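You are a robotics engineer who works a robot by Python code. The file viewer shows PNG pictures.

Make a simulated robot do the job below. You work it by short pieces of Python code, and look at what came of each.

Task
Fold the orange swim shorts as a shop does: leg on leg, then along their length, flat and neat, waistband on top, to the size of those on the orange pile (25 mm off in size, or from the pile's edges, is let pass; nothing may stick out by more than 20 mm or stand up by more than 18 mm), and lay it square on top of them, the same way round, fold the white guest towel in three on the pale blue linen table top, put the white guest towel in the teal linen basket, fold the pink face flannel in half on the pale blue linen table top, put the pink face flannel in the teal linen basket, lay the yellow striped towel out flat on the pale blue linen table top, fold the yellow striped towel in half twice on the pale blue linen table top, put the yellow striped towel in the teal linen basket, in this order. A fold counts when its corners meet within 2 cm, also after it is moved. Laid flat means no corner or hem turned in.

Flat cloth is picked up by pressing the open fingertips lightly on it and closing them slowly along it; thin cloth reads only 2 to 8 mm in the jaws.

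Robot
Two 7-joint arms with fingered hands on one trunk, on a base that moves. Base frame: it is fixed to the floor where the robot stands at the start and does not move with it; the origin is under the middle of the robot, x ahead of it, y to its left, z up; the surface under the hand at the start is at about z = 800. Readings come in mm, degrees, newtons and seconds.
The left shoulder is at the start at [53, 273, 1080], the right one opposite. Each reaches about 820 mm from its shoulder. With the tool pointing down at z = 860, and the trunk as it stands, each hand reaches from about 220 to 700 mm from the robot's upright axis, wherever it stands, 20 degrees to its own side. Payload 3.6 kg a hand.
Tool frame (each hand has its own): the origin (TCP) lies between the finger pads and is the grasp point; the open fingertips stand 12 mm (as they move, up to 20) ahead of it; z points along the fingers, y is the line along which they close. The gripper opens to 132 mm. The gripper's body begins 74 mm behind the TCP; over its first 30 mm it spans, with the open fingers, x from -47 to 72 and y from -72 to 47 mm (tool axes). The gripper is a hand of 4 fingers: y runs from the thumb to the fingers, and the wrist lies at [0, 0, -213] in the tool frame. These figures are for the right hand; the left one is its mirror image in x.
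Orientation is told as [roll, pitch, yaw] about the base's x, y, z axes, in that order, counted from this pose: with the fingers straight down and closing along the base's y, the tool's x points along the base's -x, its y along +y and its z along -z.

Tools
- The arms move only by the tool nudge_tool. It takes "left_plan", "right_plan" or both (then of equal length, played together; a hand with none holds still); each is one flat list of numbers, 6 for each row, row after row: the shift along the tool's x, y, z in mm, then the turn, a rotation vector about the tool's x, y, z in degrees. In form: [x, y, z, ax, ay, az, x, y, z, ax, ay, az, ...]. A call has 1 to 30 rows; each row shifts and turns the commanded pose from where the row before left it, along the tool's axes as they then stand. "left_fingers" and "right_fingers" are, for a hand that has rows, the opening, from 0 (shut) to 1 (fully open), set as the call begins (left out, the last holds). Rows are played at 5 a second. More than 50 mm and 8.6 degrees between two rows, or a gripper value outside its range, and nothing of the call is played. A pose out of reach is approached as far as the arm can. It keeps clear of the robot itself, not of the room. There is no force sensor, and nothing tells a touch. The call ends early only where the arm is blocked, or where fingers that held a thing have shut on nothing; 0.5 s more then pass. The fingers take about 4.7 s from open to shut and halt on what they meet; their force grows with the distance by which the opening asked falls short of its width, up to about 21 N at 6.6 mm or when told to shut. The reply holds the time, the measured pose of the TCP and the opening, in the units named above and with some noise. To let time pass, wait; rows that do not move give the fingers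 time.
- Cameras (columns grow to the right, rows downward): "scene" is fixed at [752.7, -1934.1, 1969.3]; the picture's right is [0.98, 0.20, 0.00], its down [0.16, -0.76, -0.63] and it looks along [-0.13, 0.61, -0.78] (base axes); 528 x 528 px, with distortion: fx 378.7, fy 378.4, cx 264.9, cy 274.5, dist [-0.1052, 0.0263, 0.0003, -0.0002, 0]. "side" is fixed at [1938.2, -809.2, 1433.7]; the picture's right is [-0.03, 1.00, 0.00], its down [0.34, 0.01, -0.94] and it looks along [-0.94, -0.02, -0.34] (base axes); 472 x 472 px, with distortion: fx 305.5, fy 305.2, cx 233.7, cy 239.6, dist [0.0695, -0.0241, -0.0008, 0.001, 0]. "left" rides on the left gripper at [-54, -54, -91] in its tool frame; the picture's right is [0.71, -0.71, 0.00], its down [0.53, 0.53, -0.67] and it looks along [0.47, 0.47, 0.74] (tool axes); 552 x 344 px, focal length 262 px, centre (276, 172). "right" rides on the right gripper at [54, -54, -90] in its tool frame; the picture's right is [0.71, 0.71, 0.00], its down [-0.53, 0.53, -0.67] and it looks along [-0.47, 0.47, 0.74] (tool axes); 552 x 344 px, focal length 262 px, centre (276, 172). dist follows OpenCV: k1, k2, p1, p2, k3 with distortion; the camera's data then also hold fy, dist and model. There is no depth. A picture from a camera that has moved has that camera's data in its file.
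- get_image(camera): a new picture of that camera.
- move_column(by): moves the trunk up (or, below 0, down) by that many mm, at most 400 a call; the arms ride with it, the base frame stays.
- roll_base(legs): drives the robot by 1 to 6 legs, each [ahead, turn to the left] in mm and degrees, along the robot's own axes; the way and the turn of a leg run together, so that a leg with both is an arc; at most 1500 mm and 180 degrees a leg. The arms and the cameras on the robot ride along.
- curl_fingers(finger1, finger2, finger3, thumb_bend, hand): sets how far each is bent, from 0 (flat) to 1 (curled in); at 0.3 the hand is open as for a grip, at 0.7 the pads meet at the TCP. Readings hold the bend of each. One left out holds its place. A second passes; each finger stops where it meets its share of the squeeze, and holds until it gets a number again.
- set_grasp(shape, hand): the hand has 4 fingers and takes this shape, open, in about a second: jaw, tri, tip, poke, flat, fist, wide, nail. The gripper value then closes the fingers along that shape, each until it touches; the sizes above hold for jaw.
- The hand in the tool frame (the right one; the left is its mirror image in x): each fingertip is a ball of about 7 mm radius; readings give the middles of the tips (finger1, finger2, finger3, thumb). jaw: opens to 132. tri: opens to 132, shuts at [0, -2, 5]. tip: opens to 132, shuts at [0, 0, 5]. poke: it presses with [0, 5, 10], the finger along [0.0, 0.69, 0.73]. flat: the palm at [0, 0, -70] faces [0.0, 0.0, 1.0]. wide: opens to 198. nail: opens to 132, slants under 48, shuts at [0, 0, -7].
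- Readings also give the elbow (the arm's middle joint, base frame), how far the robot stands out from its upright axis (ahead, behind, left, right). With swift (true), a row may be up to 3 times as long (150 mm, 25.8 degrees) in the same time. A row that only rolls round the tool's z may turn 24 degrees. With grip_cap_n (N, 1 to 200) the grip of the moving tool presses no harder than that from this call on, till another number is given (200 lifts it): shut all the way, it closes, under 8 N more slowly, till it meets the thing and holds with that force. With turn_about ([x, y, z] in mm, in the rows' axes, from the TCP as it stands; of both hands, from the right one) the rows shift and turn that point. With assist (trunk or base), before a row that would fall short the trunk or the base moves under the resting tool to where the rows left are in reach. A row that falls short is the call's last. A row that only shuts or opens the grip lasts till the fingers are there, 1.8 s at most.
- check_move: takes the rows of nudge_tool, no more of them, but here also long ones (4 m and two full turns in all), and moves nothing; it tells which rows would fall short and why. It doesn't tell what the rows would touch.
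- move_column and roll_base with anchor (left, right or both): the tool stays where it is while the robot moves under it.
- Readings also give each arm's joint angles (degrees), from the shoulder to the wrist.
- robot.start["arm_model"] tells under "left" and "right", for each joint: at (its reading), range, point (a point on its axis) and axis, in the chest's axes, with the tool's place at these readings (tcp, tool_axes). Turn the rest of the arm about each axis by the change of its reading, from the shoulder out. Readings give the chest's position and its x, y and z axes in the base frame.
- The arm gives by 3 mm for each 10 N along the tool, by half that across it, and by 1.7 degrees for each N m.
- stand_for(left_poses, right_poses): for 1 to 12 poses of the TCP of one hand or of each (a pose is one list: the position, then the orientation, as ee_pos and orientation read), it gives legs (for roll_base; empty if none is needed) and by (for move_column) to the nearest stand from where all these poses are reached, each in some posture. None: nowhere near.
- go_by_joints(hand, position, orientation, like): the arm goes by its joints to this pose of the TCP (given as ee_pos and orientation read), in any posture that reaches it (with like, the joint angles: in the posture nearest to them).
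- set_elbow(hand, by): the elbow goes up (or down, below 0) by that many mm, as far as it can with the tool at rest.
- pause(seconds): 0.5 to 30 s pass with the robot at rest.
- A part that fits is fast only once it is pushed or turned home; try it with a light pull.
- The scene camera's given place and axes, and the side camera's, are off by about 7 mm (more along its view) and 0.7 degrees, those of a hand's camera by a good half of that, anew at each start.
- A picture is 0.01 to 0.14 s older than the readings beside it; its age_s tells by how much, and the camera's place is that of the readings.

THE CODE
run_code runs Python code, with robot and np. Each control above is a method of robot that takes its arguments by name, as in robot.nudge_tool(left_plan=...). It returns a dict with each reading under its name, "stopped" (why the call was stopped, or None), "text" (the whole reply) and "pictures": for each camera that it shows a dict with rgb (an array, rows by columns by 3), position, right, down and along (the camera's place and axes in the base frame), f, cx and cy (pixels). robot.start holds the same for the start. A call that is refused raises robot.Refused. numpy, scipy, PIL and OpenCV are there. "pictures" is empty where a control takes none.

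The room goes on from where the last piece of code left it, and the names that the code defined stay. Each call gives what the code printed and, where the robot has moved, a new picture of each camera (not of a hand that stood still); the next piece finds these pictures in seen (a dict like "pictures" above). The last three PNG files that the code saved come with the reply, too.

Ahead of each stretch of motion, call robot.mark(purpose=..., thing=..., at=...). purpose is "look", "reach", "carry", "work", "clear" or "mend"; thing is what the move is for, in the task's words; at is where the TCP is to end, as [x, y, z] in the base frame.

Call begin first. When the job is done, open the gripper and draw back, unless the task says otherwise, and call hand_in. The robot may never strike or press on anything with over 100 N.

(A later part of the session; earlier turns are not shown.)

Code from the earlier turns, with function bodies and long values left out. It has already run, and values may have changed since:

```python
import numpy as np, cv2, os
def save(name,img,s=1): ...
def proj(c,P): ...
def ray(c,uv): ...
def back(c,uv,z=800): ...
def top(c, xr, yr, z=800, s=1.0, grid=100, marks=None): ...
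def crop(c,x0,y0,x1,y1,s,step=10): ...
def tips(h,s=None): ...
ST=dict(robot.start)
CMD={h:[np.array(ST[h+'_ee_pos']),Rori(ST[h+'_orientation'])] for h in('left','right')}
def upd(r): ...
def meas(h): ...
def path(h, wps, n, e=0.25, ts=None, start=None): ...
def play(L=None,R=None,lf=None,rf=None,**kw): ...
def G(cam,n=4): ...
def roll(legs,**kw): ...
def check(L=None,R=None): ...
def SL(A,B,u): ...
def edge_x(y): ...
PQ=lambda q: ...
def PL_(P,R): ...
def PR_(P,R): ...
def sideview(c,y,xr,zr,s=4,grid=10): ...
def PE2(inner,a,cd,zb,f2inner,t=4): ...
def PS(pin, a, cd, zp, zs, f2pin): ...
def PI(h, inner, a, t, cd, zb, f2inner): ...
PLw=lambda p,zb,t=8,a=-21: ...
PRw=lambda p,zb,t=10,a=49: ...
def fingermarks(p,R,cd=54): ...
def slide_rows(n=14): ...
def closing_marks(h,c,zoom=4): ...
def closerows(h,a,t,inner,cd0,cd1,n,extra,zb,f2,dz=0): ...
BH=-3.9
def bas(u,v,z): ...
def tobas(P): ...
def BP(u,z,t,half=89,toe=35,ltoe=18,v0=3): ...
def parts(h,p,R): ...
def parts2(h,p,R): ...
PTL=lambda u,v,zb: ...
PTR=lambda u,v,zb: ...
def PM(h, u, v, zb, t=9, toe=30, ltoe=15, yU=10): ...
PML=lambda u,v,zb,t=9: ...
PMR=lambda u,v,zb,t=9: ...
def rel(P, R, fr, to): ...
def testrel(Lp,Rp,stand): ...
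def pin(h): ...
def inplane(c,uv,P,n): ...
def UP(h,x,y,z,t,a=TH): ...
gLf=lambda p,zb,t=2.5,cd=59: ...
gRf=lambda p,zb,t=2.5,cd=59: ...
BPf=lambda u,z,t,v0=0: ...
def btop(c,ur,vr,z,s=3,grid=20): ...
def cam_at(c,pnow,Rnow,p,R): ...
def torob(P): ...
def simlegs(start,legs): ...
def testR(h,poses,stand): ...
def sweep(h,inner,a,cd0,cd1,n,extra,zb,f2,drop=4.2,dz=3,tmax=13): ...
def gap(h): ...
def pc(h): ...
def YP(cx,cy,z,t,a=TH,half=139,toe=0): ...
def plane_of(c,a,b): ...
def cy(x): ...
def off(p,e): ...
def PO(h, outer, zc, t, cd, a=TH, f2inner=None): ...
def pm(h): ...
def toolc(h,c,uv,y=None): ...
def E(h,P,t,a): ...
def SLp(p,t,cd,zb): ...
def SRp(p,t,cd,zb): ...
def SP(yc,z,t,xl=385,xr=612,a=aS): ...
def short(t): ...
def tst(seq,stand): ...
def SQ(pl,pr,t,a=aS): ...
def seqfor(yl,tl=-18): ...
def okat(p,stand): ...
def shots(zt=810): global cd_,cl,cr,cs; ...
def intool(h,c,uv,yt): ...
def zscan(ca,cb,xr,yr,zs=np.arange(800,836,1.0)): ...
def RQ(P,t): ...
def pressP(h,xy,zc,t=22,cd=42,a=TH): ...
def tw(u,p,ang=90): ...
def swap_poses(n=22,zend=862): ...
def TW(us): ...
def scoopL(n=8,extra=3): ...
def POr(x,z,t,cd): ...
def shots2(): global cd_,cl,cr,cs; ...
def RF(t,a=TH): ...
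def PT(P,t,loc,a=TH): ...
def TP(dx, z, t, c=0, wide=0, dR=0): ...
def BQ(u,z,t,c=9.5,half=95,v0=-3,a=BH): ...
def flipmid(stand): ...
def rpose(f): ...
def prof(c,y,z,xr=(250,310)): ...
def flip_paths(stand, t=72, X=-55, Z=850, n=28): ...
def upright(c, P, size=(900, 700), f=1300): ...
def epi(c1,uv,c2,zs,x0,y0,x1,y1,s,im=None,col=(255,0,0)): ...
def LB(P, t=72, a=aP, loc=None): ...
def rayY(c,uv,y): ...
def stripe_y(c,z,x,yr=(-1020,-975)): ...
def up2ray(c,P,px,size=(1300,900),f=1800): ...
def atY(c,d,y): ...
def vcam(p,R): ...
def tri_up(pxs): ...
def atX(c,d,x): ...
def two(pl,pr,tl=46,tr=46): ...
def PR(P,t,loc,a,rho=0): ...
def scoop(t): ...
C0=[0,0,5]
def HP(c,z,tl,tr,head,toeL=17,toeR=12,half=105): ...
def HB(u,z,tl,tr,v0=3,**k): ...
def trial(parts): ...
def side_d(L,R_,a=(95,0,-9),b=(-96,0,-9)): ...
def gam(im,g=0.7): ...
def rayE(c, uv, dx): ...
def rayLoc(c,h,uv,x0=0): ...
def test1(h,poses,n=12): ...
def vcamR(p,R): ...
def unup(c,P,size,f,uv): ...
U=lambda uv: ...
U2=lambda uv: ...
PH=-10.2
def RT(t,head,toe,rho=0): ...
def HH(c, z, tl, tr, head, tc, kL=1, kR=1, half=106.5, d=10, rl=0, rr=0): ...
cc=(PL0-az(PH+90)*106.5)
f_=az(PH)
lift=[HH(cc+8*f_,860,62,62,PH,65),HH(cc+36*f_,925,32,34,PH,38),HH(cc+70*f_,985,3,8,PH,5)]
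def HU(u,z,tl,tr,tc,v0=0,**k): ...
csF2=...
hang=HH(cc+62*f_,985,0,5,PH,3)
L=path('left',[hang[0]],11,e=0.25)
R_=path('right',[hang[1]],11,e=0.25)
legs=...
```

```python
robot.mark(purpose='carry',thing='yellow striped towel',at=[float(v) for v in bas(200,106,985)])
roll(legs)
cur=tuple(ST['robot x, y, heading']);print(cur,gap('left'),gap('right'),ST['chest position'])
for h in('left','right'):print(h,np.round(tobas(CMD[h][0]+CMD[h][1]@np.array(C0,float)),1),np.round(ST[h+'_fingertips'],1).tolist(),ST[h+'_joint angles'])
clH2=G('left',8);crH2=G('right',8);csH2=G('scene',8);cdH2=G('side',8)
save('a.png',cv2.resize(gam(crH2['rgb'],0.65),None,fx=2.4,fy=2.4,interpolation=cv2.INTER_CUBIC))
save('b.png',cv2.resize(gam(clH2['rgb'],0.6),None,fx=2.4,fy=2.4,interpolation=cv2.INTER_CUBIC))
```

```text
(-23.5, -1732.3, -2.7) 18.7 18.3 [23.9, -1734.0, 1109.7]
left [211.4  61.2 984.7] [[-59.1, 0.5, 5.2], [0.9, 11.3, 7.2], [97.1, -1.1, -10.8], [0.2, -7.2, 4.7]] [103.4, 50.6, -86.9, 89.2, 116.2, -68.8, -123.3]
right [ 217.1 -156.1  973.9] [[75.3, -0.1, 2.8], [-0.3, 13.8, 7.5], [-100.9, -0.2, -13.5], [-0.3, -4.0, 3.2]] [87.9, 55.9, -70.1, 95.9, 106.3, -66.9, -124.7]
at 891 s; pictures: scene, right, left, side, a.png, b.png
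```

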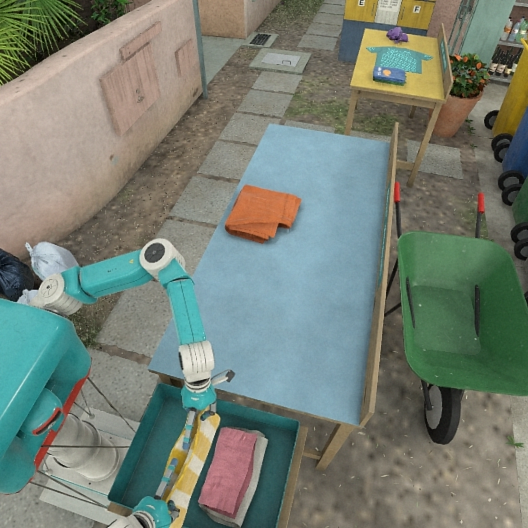

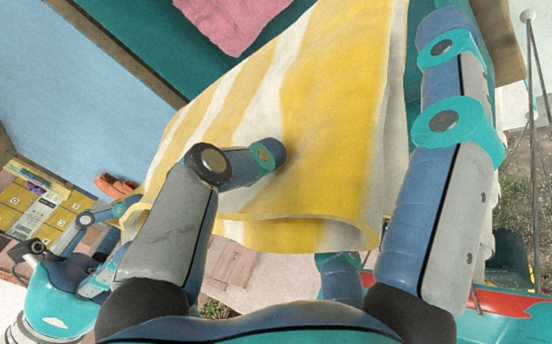

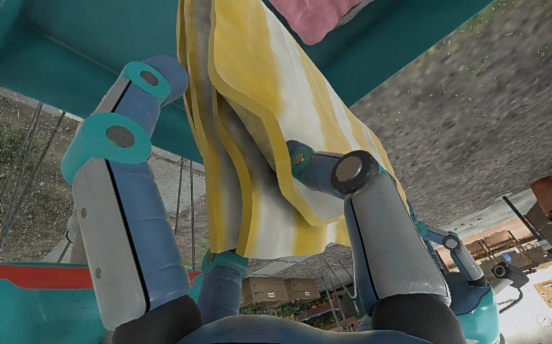

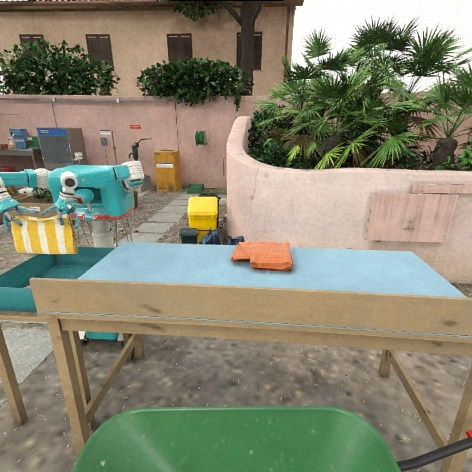

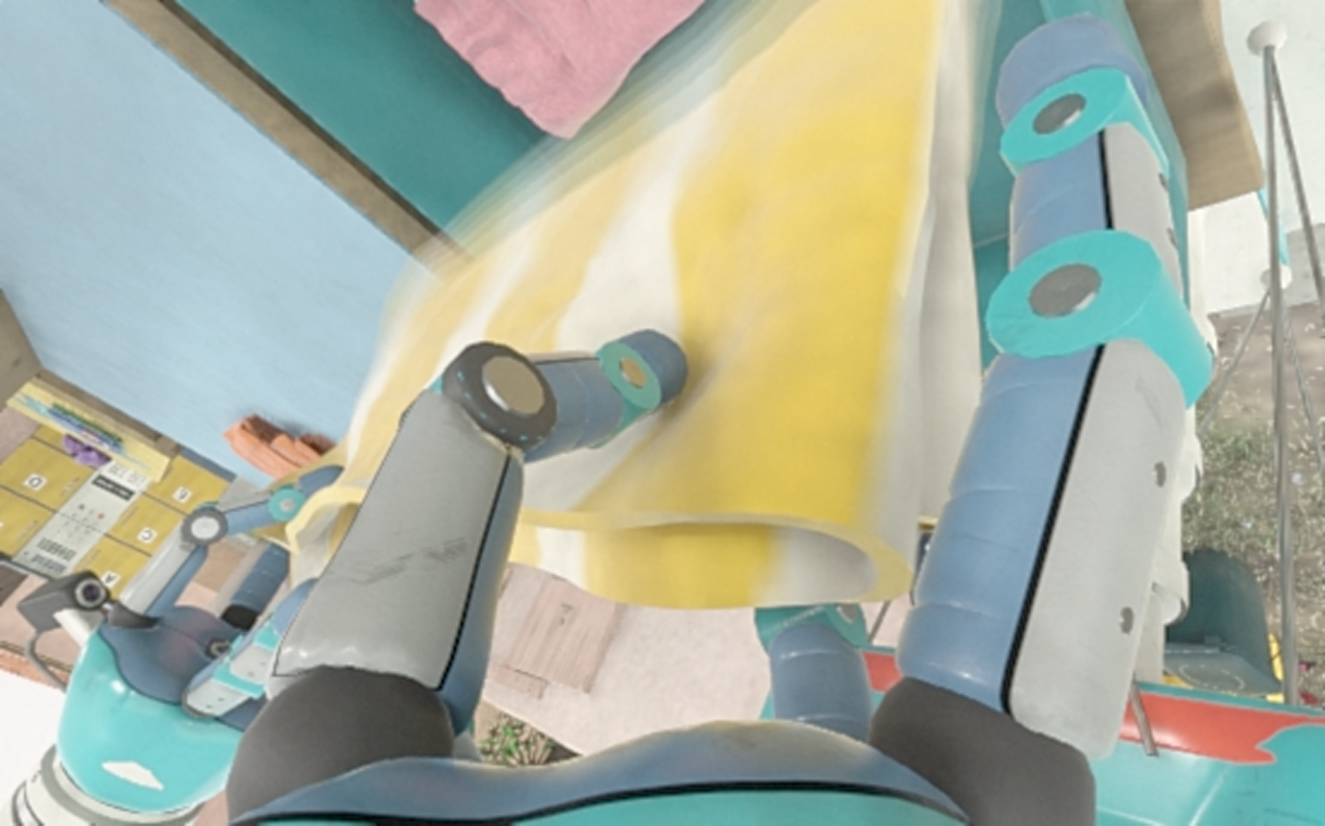

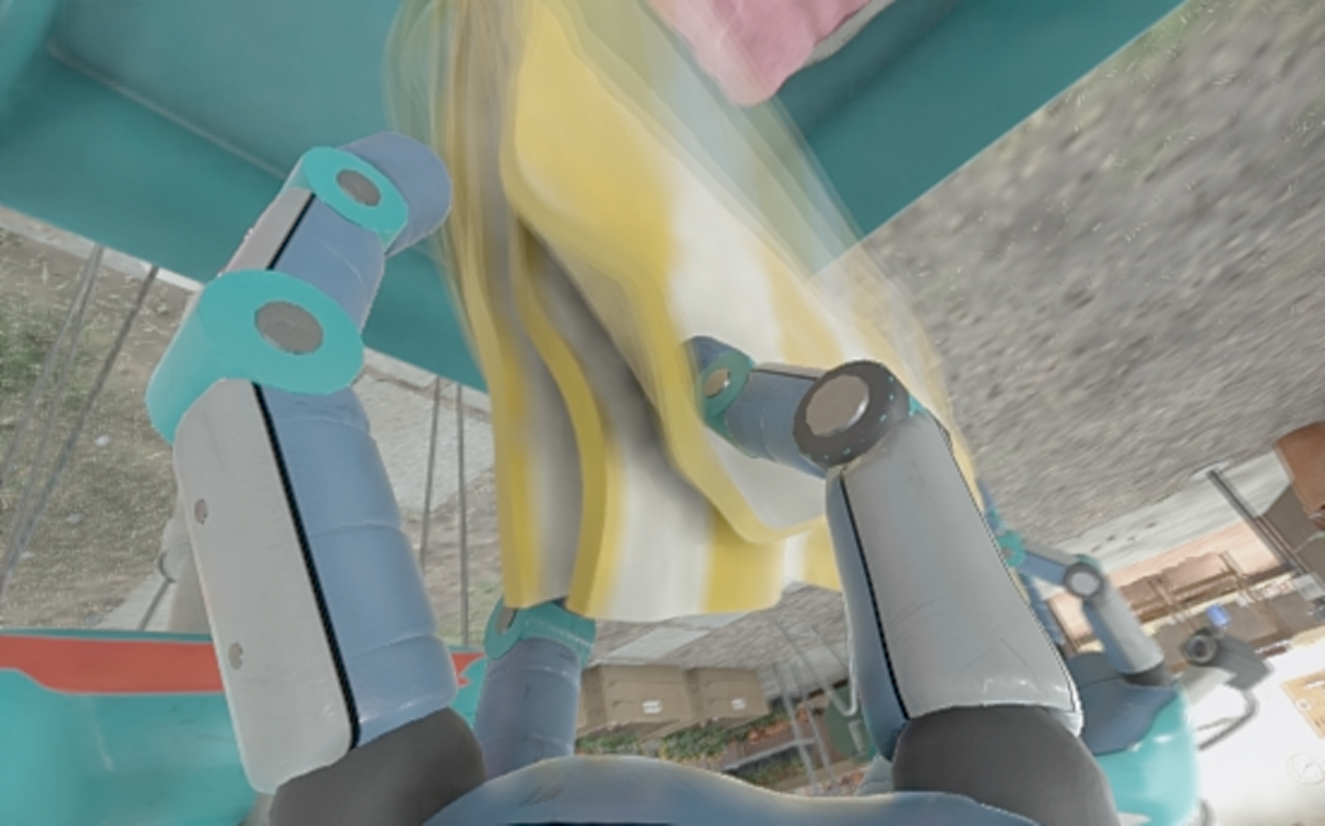

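```python
clH2=G('left',8);crH2=G('right',8);csH2=G('scene',8)
save('a.png',np.hstack([btop(clH2,(-40,420),(-240,240),780,1.7,40),btop(crH2,(-40,420),(-240,240),780,1.7,40)]))
save('b.png',np.hstack([btop(clH2,(-40,420),(-240,240),662,1.7,40),btop(crH2,(-40,420),(-240,240),662,1.7,40)]))
save('c.png',np.hstack([btop(csF2,(-40,480),(-240,240),780,1.7,40),btop(csF2,(-40,480),(-240,240),662,1.7,40)]))
```

```text
at 892 s; pictures: a.png, b.png, c.png
```

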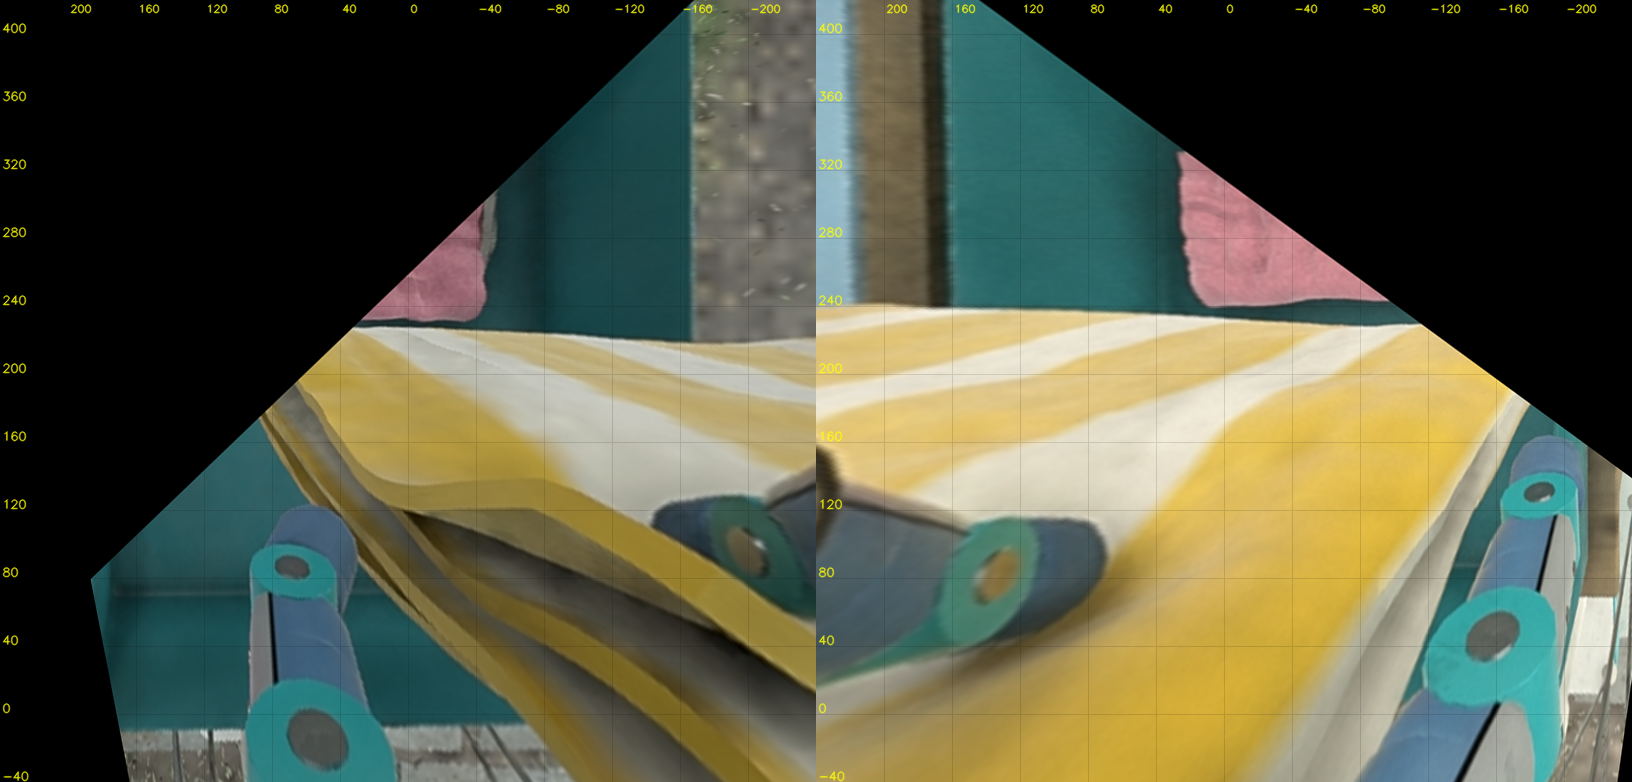

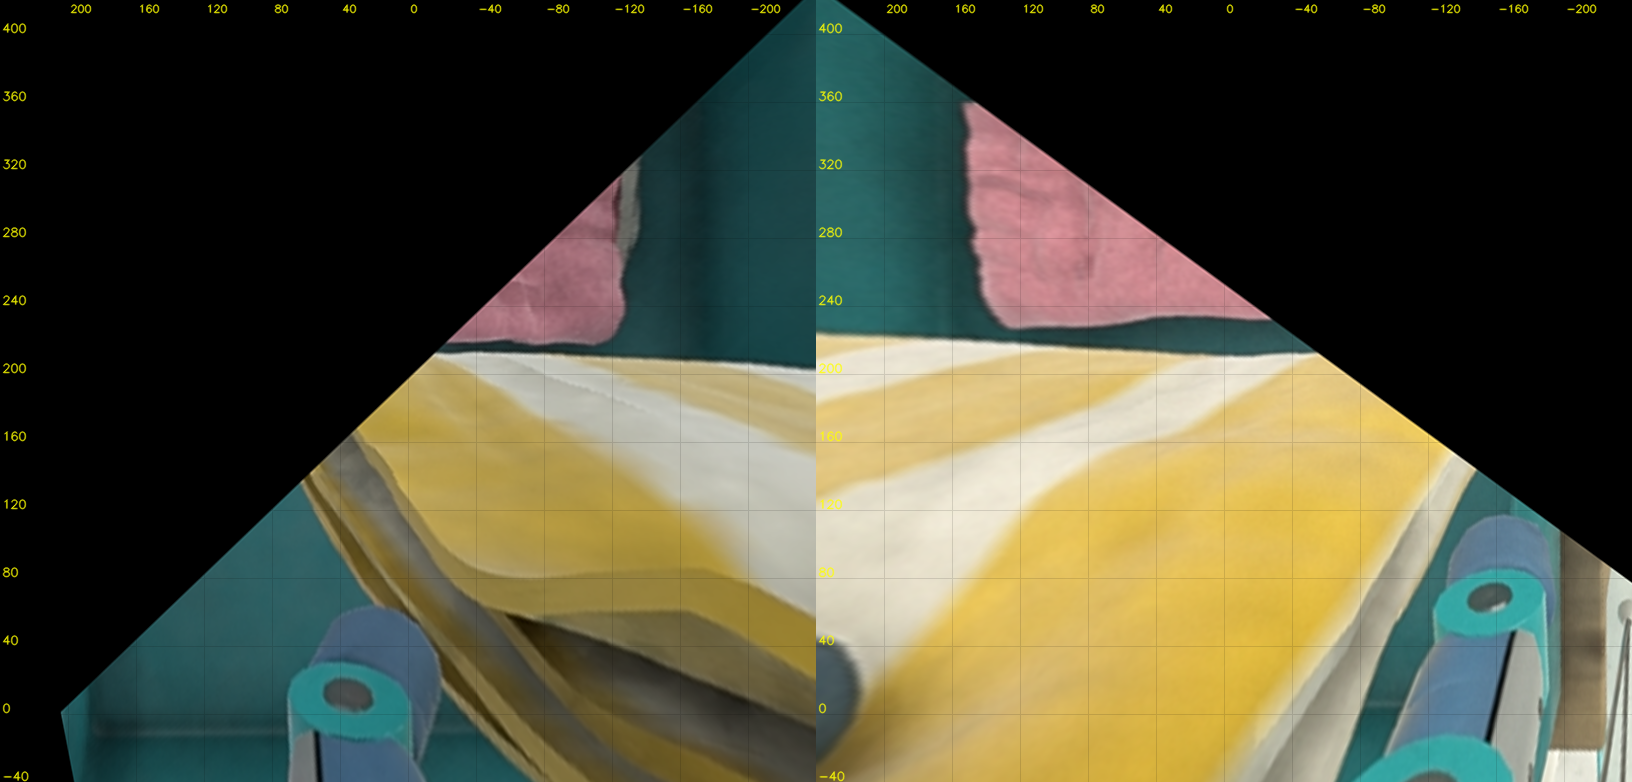

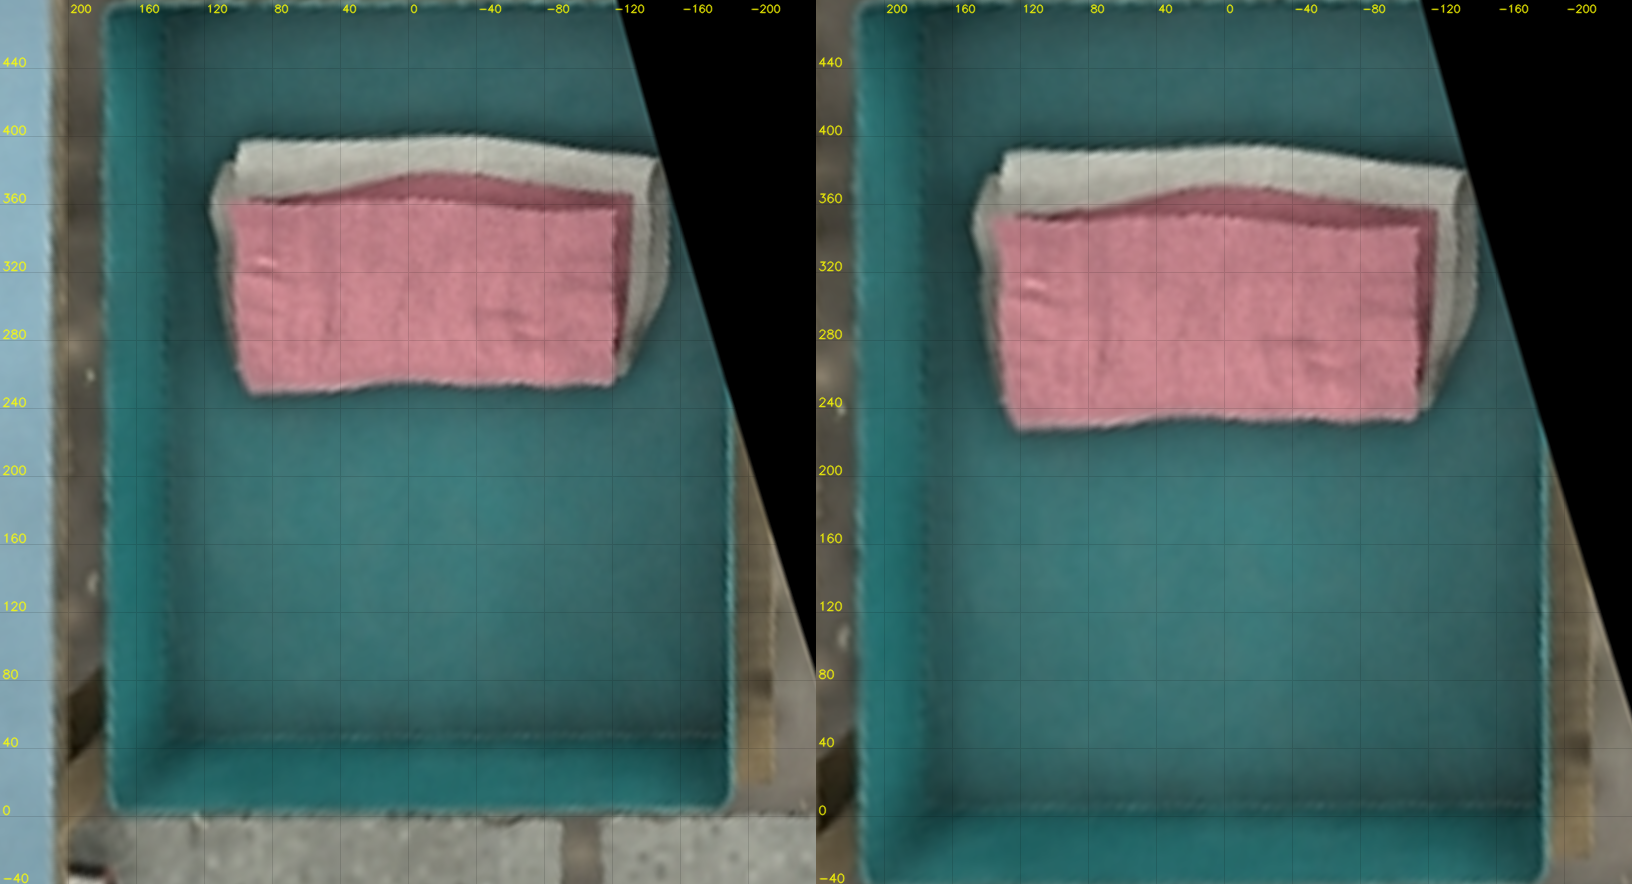

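```python
def HU(u,z,tl,tr,tc,v0=-1,half=101,kL=1,kR=0.62,**k):return HH(bas(u,v0,0),z,tl,tr,BH,tc,half=half,kL=kL,kR=kR,**k)
seq=[HU(208,915,-12,-5,0,half=104,kR=0.8),HU(210,838,-21,-10,0),HU(200,818,-18,-8,5),HU(160,790,3,8,30),HU(120,765,22,25,50),HU(92,748,35,36,60),HU(80,760,30,30,60),HU(75,820,15,15,60)]
for i in range(1,len(seq)+1):
    r_=tst(seq[:i],cur)
    if 'every' not in r_[0]:print(i,r_);break
else:print('all ok')
print(trial([(cur,0,seq[:1]),(cur,90,seq[1:])]))
save('b.png',cv2.resize(gam(clH2['rgb'],0.6),None,fx=2.4,fy=2.4,interpolation=cv2.INTER_CUBIC))
save('a.png',cv2.resize(gam(crH2['rgb'],0.65),None,fx=2.4,fy=2.4,interpolation=cv2.INTER_CUBIC))
```

```text
all ok
['every row is in reach']
at 892 s; pictures: scene, side, b.png, a.png
```

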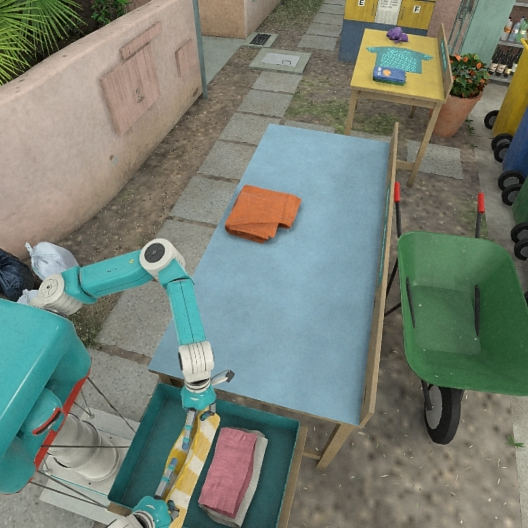

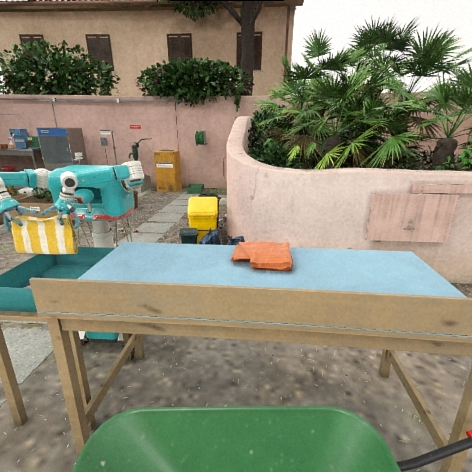

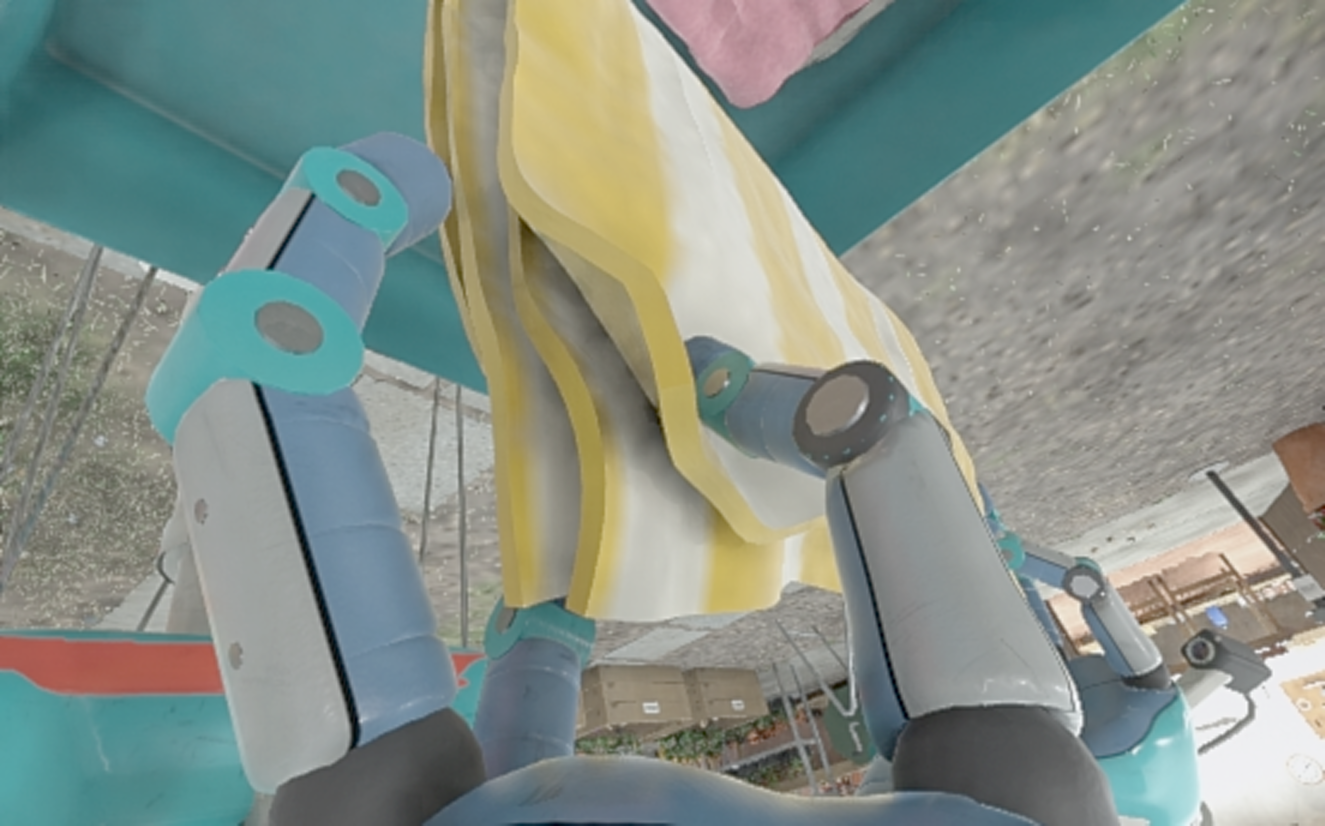

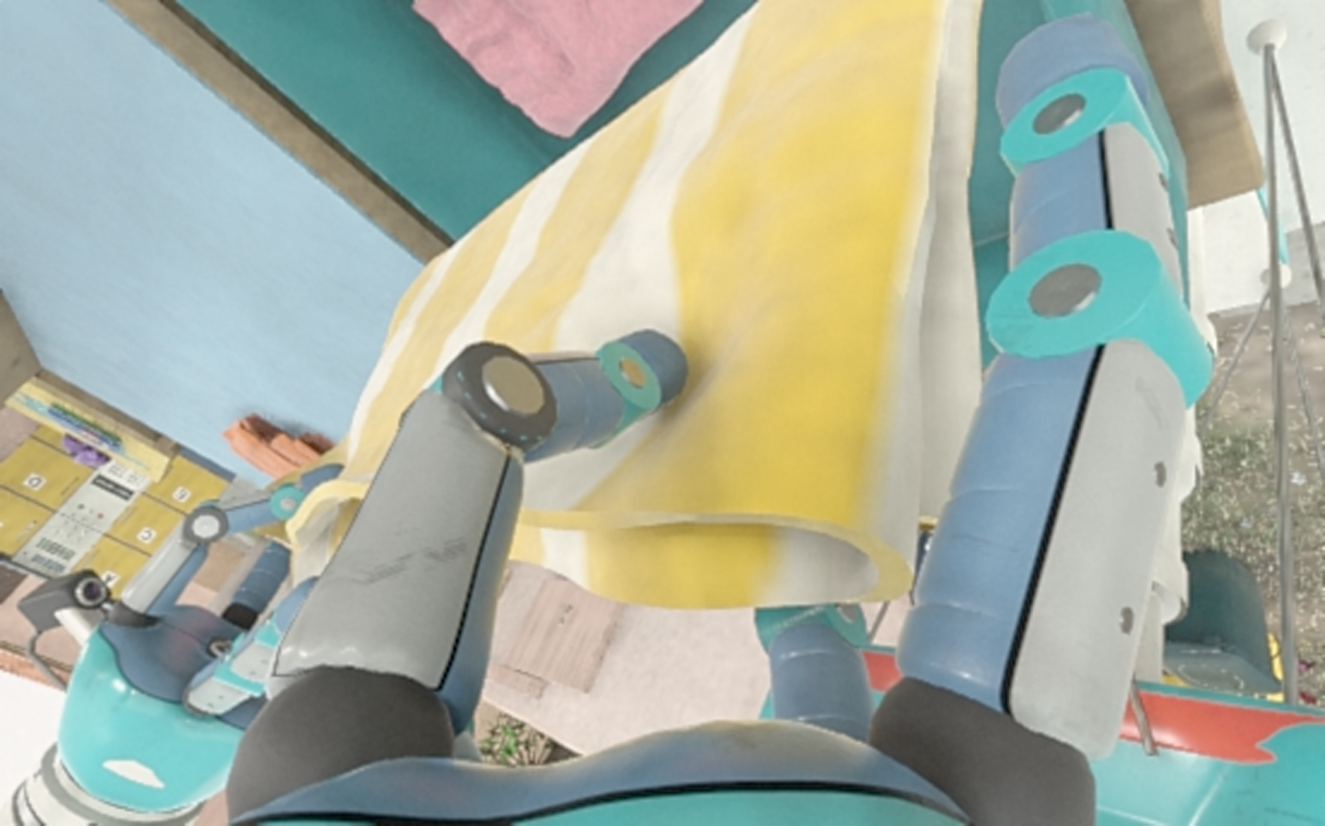

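```python
s1=HU(206,962,-8,-2,0,half=105,kR=0.85);s2=HU(204,842,-21,-10,0,half=102)
L=path('left',[s1[0],s2[0]],25,e=0.3,ts=np.array([1.5,4.6]));R_=path('right',[s1[1],s2[1]],25,e=0.3,ts=np.array([1.5,4.6]))
print(side_d(L,R_,(97,0,-11),(-101,0,-13.5)))
if check(L,R_):
    play(L,R_)
    upd(robot.curl_fingers(finger1=0.365,hand='right'))
    for h in('left','right'):print(h,gap(h),ST[h+'_bend'],np.round([tobas(p) for p in tips(h,ST)],0).tolist(),ST[h+'_joint angles'])
    clI2=G('left',8);crI2=G('right',8);csI2=G('scene',10);cdI2=G('side',8)
    save('a.png',cv2.resize(gam(crI2['rgb'],0.65),None,fx=2.4,fy=2.4,interpolation=cv2.INTER_CUBIC))
    save('b.png',cv2.resize(gam(clI2['rgb'],0.6),None,fx=2.4,fy=2.4,interpolation=cv2.INTER_CUBIC))
    save('c.png',np.hstack([crop(csI2,100,368,280,528,5),crop(cdI2,0,170,110,330,5)]))
```

```text
26.542946769454126
left n 25 max step 10.4 1.2
right n 25 max step 10.4 1.2
every row is in reach
left 18.0 [0.38, 0.66, 0.05, 0.69] [[197.0, 157.0, 826.0], [193.0, 100.0, 845.0], [222.0, 13.0, 883.0], [211.0, 102.0, 841.0]] [85.4, 39.8, -86.9, 65.7, 122.7, -79.9, -141.5]
right 17.9 [0.35, 0.64, 0.0, 0.73] [[200.0, -165.0, 815.0], [190.0, -103.0, 833.0], [213.0, -12.0, 878.0], [208.0, -105.0, 835.0]] [82.3, 34.2, -78.1, 75.7, 103.6, -72.0, -123.5]
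at 900 s; pictures: scene, right, left, side, a.png, b.png, c.png
```

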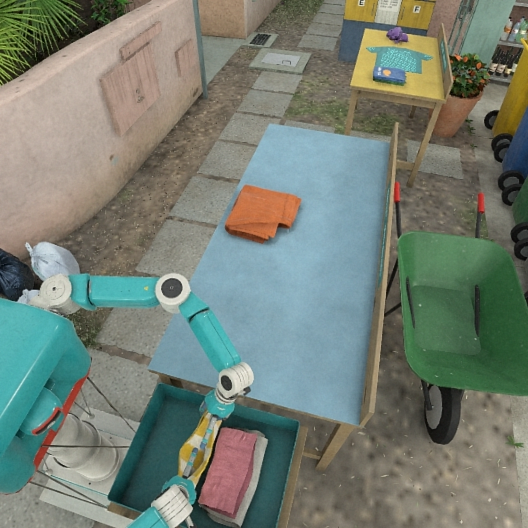

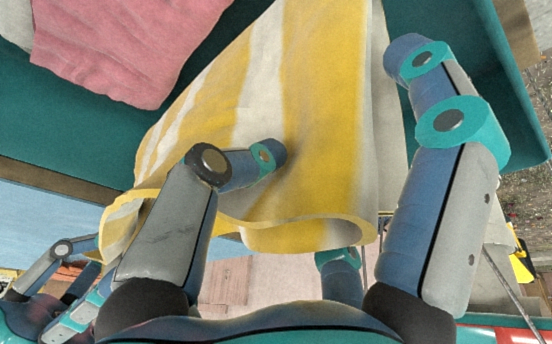

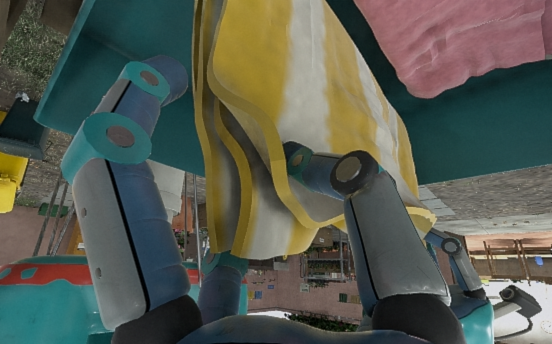

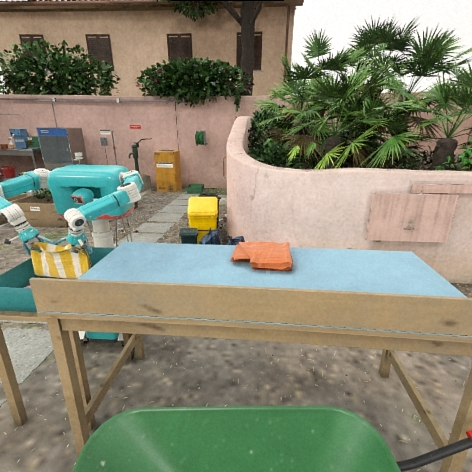

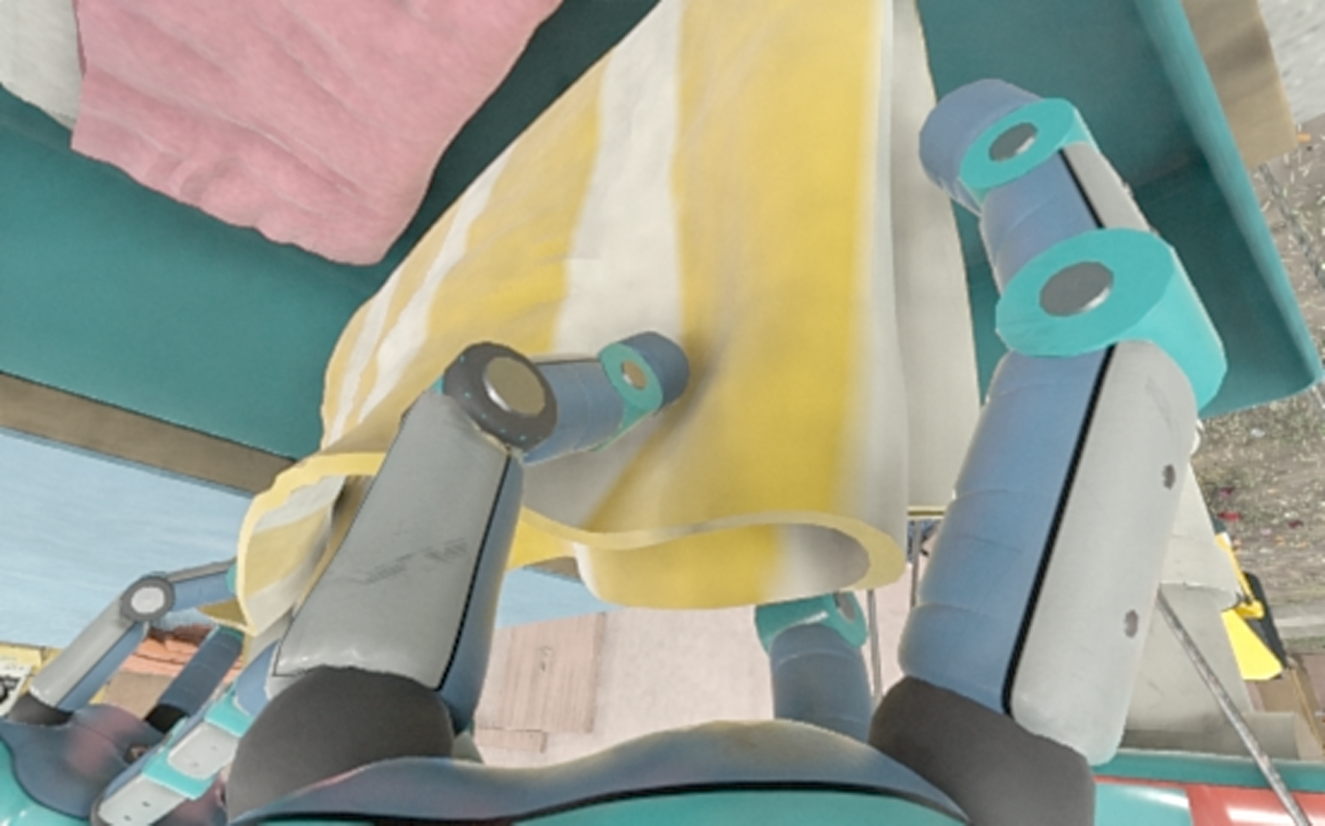

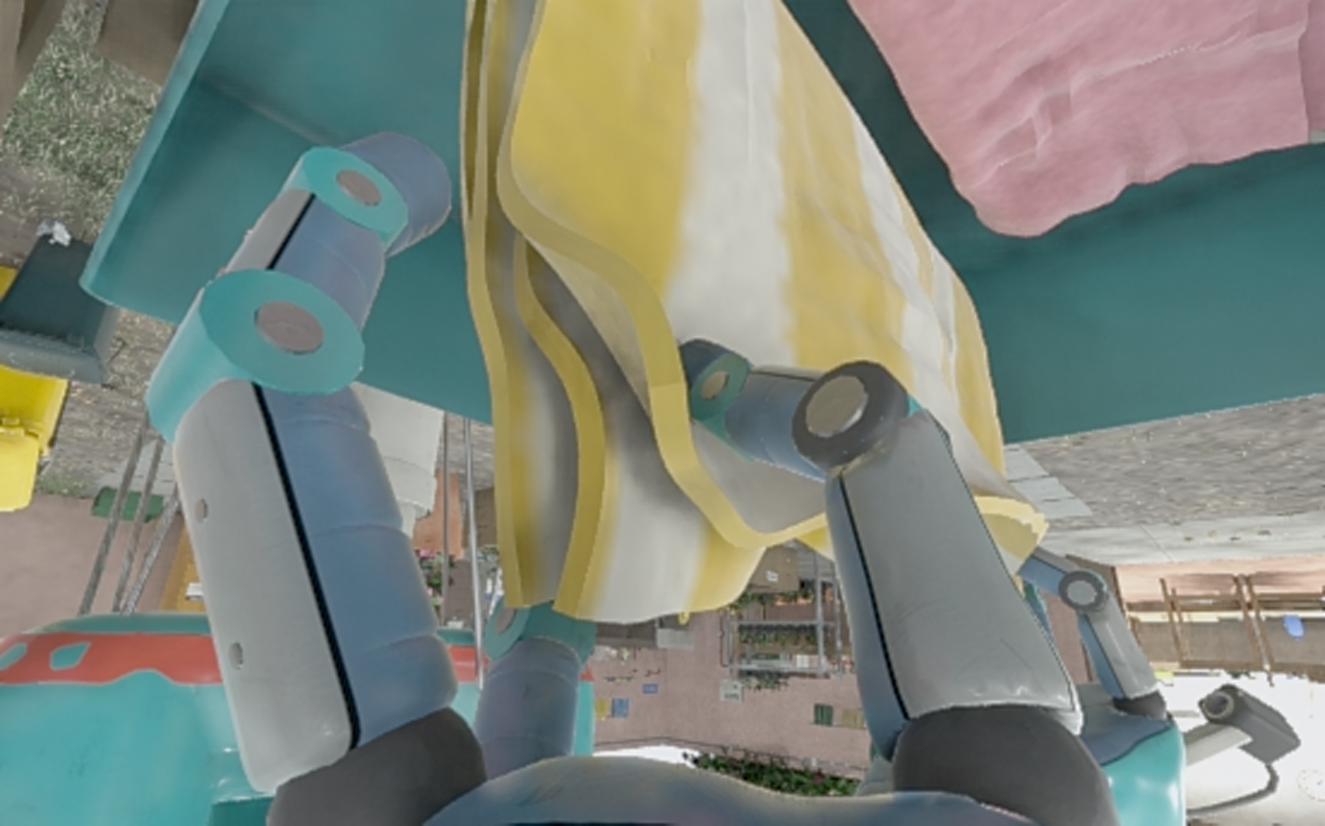

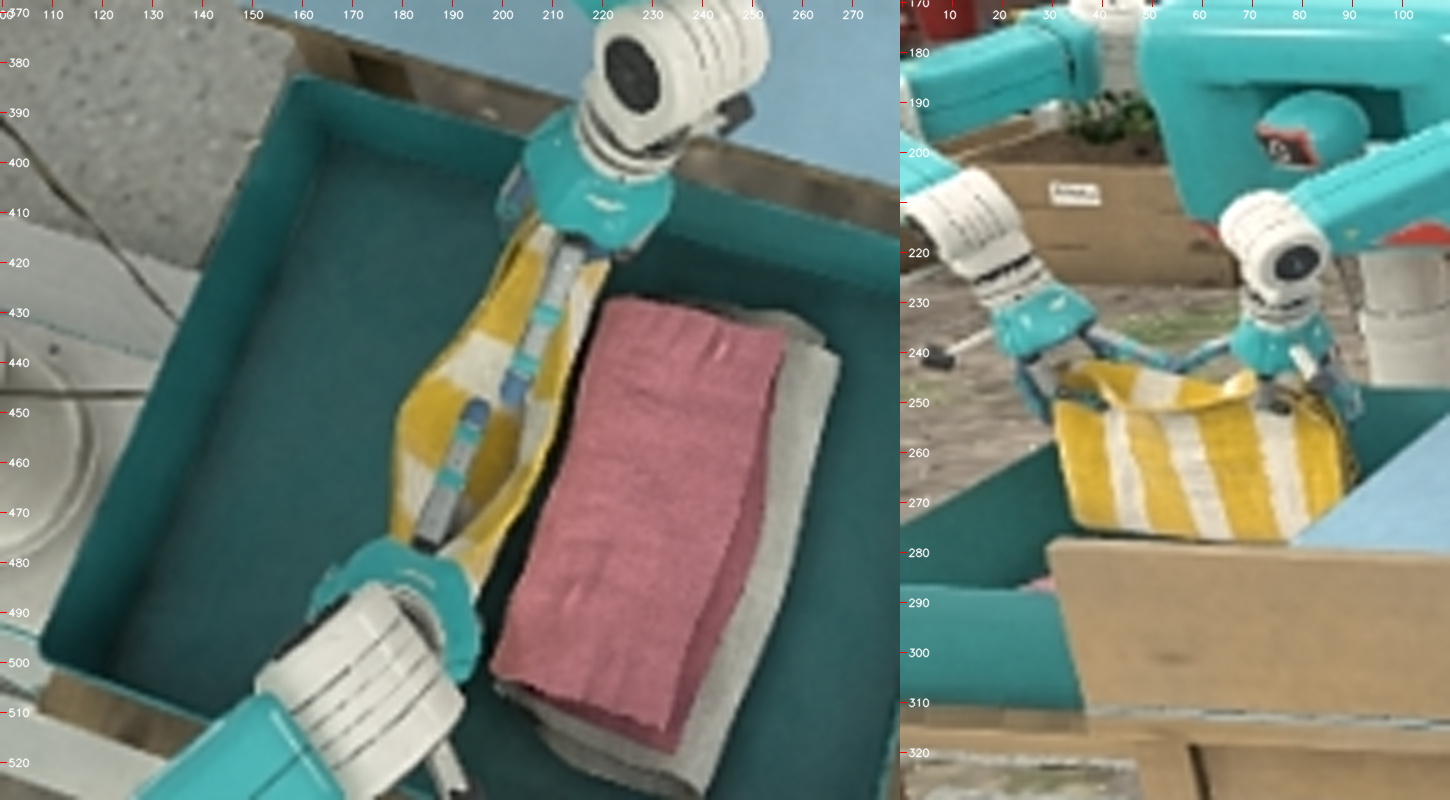

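```python
for n_,c_,uvs in [('L rim outer',clI2,[(83,0),(60,58),(35,116)]),('L rim inner',clI2,[(96,0),(68,58),(40,117)]),('R rim outer',crI2,[(491,0),(520,80),(551,158)]),('R rim inner',crI2,[(473,0),(510,80),(546,158)]),('near rim L',clI2,[(60,131),(165,165),(203,176)]),('near rim R',crI2,[(505,172),(545,161)]),('far wall from L',clI2,[(420,184),(550,163)]),('far wall from R',crI2,[(2,155),(120,191)])]:
    print(n_,[np.round(tobas(back(c_,uv,780)),1).tolist() for uv in uvs])
print('floor L',[np.round(tobas(back(clI2,uv,662)),1).tolist() for uv in[(86,33),(130,55)]],'floor R',[np.round(tobas(back(crI2,uv,662)),1).tolist() for uv in[(497,65),(475,75)]])
print(tobas(clI2['position']),tobas(crI2['position']))
for h,c in(('left',clI2),('right',crI2)):print(proj(c,tips(h,ST)).round(0).tolist())
save('a.png',np.hstack([gam(crop(clI2,20,0,200,190,4.2),0.6),gam(crop(crI2,372,0,552,190,4.2),0.6)]))
save('b.png',np.hstack([btop(clI2,(-40,380),(-240,240),690,1.7,40),btop(crI2,(-40,380),(-240,240),690,1.7,40)]))
```

```text
L rim outer [[157.5, 186.2, 780.0], [103.9, 185.7, 780.0], [4.0, 185.9, 780.0]]
L rim inner [[162.1, 182.3, 780.0], [107.7, 182.6, 780.0], [5.6, 182.8, 780.0]]
R rim outer [[173.3, -194.1, 780.0], [117.7, -193.7, 780.0], [17.3, -194.2, 780.0]]
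R rim inner [[178.3, -189.2, 780.0], [121.0, -190.2, 780.0], [19.4, -191.8, 780.0]]
near rim L [[-11.0, 166.5, 780.0], [-8.8, 67.3, 780.0], [-3.2, 19.4, 780.0]]
near rim R [[13.4, -166.6, 780.0], [14.9, -190.7, 780.0]]
far wall from L [[203.3, -150.9, 780.0], [314.5, -149.9, 780.0]]
far wall from R [[330.5, 159.1, 780.0], [224.3, 155.8, 780.0]]
floor L [[-18.7, 176.4, 662.0], [-13.8, 133.2, 662.0]] floor R [[2.6, -190.9, 662.0], [3.3, -172.5, 662.0]]
[282.34 184.1  889.87] [ 269.95 -185.03  898.19]
[[164.0, 78.0], [264.0, 175.0], [394.0, 268.0], [288.0, 159.0]]
[[402.0, 62.0], [294.0, 171.0], [156.0, 270.0], [269.0, 158.0]]
at 900 s; pictures: a.png, b.png
```

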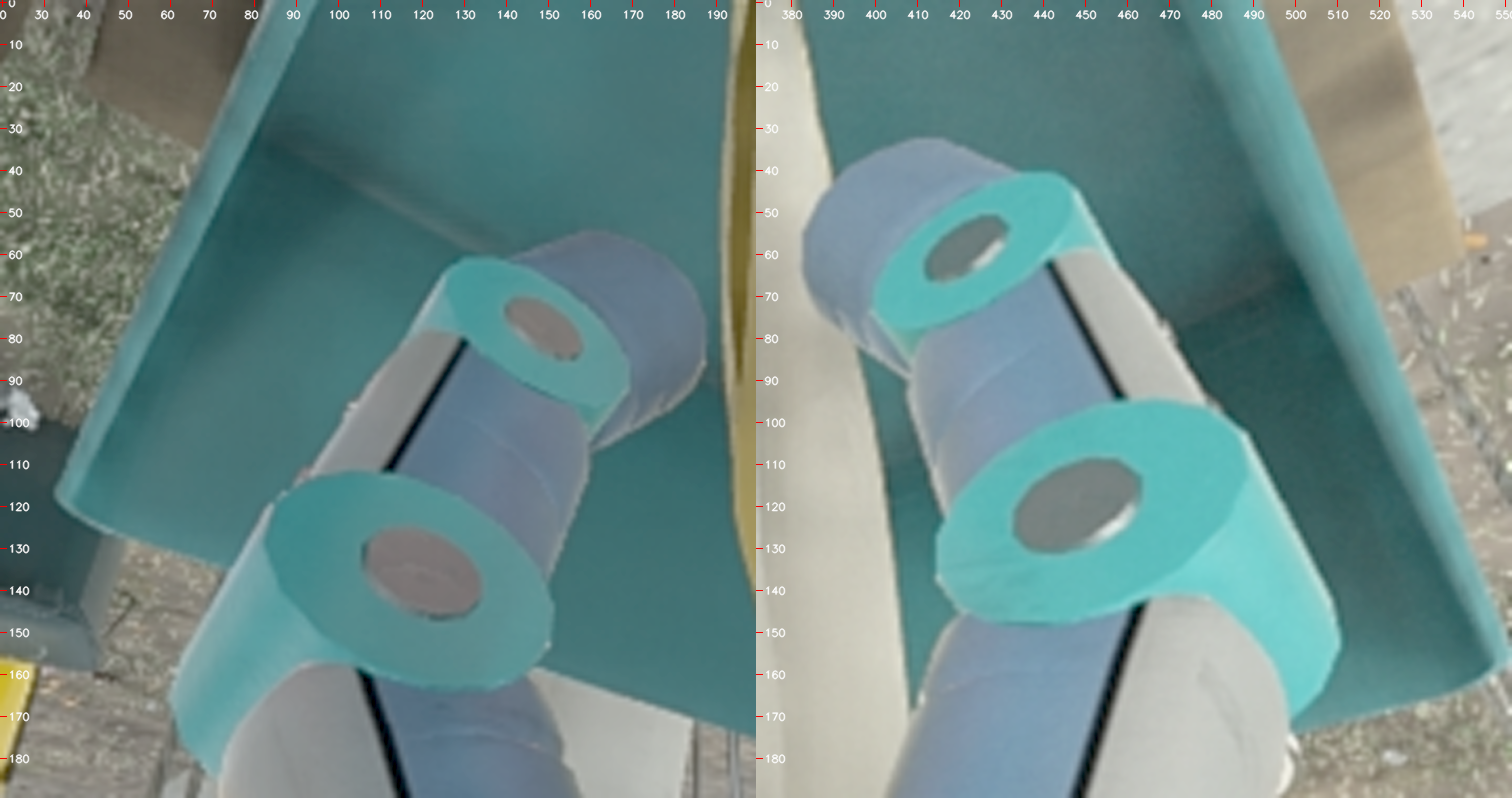

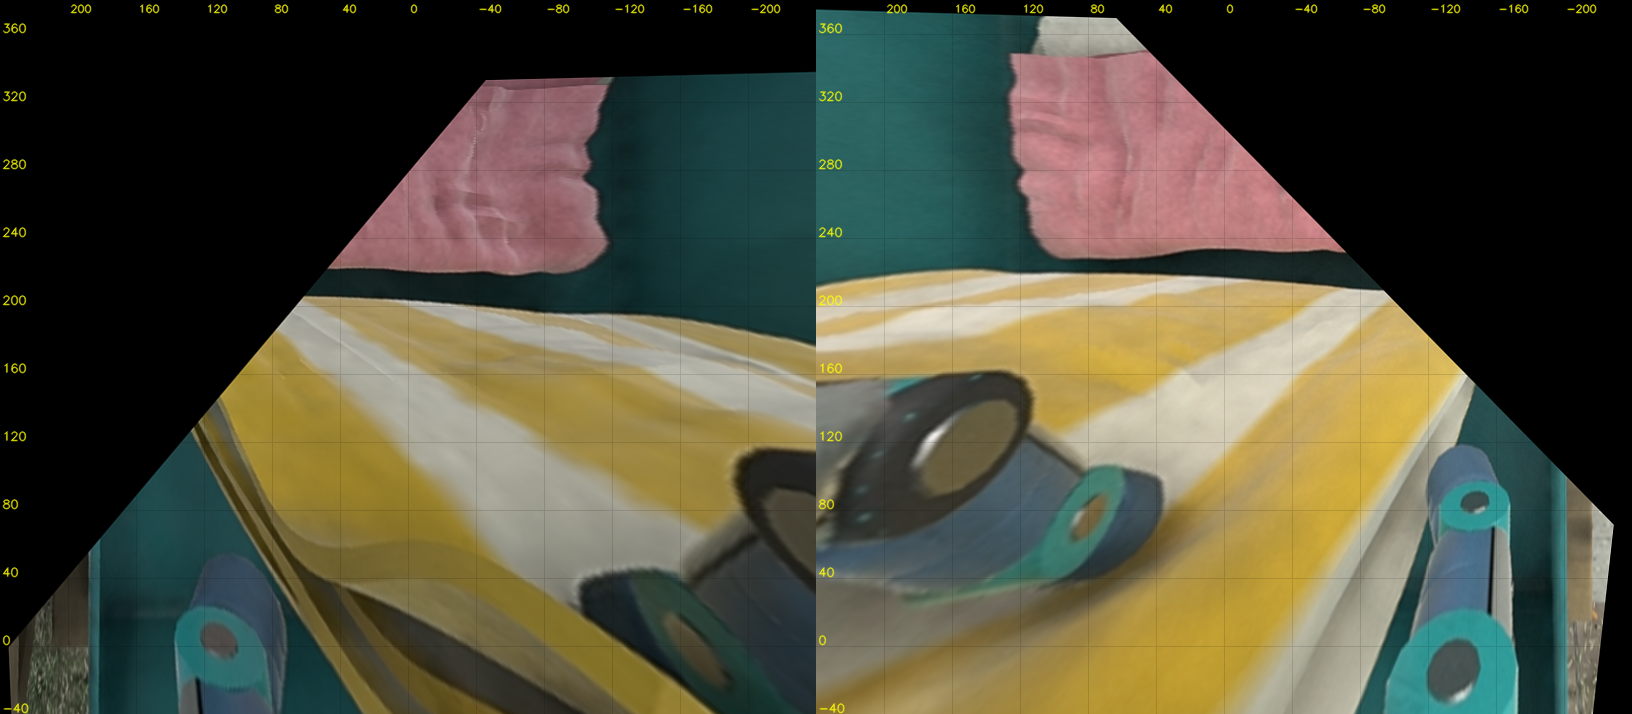

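```python
def rayLocY(c,h,uv,y0):
    p,R=meas(h);o=R.T@(c['position']-p);d=R.T@ray(c,uv)[0];t=(y0-o[1])/d[1];return (o+d*t)
for h,c,js in(('left',clI2,[((149,78),(130,62),(169,95)),((120,135),(84,130),(151,147))]),('right',crI2,[((422,59),(400,68),(447,47)),((449,120),(415,135),(488,108))])):
    p,R=meas(h)
    for j in js:
        q=[rayLocY(c,h,uv,-8.5) for uv in j];print(h,q[0].round(1),'r',np.linalg.norm(q[1]-q[2]).round(1)/2,'v',np.round(tobas(p+R@q[0]),1))
    print('pinch',np.round(tobas(p+R@np.array(C0,float)),1))
```

```text
left [-61.8  -8.5 -14.7] r 6.4 v [212.3 165.9 839.8]
left [-58.7  -8.5 -40.6] r 6.7 v [221.6 170.7 863.6]
pinch [204.4 101.1 842.5]
right [ 66.1  -8.5 -17. ] r 6.1 v [ 212.6 -173.5  833.8]
right [ 61.   -8.5 -42.7] r 6.7 v [ 217.1 -176.   859.5]
pinch [ 204.2 -103.9  832.9]
at 900 s; pictures: none, as the robot has not moved
```

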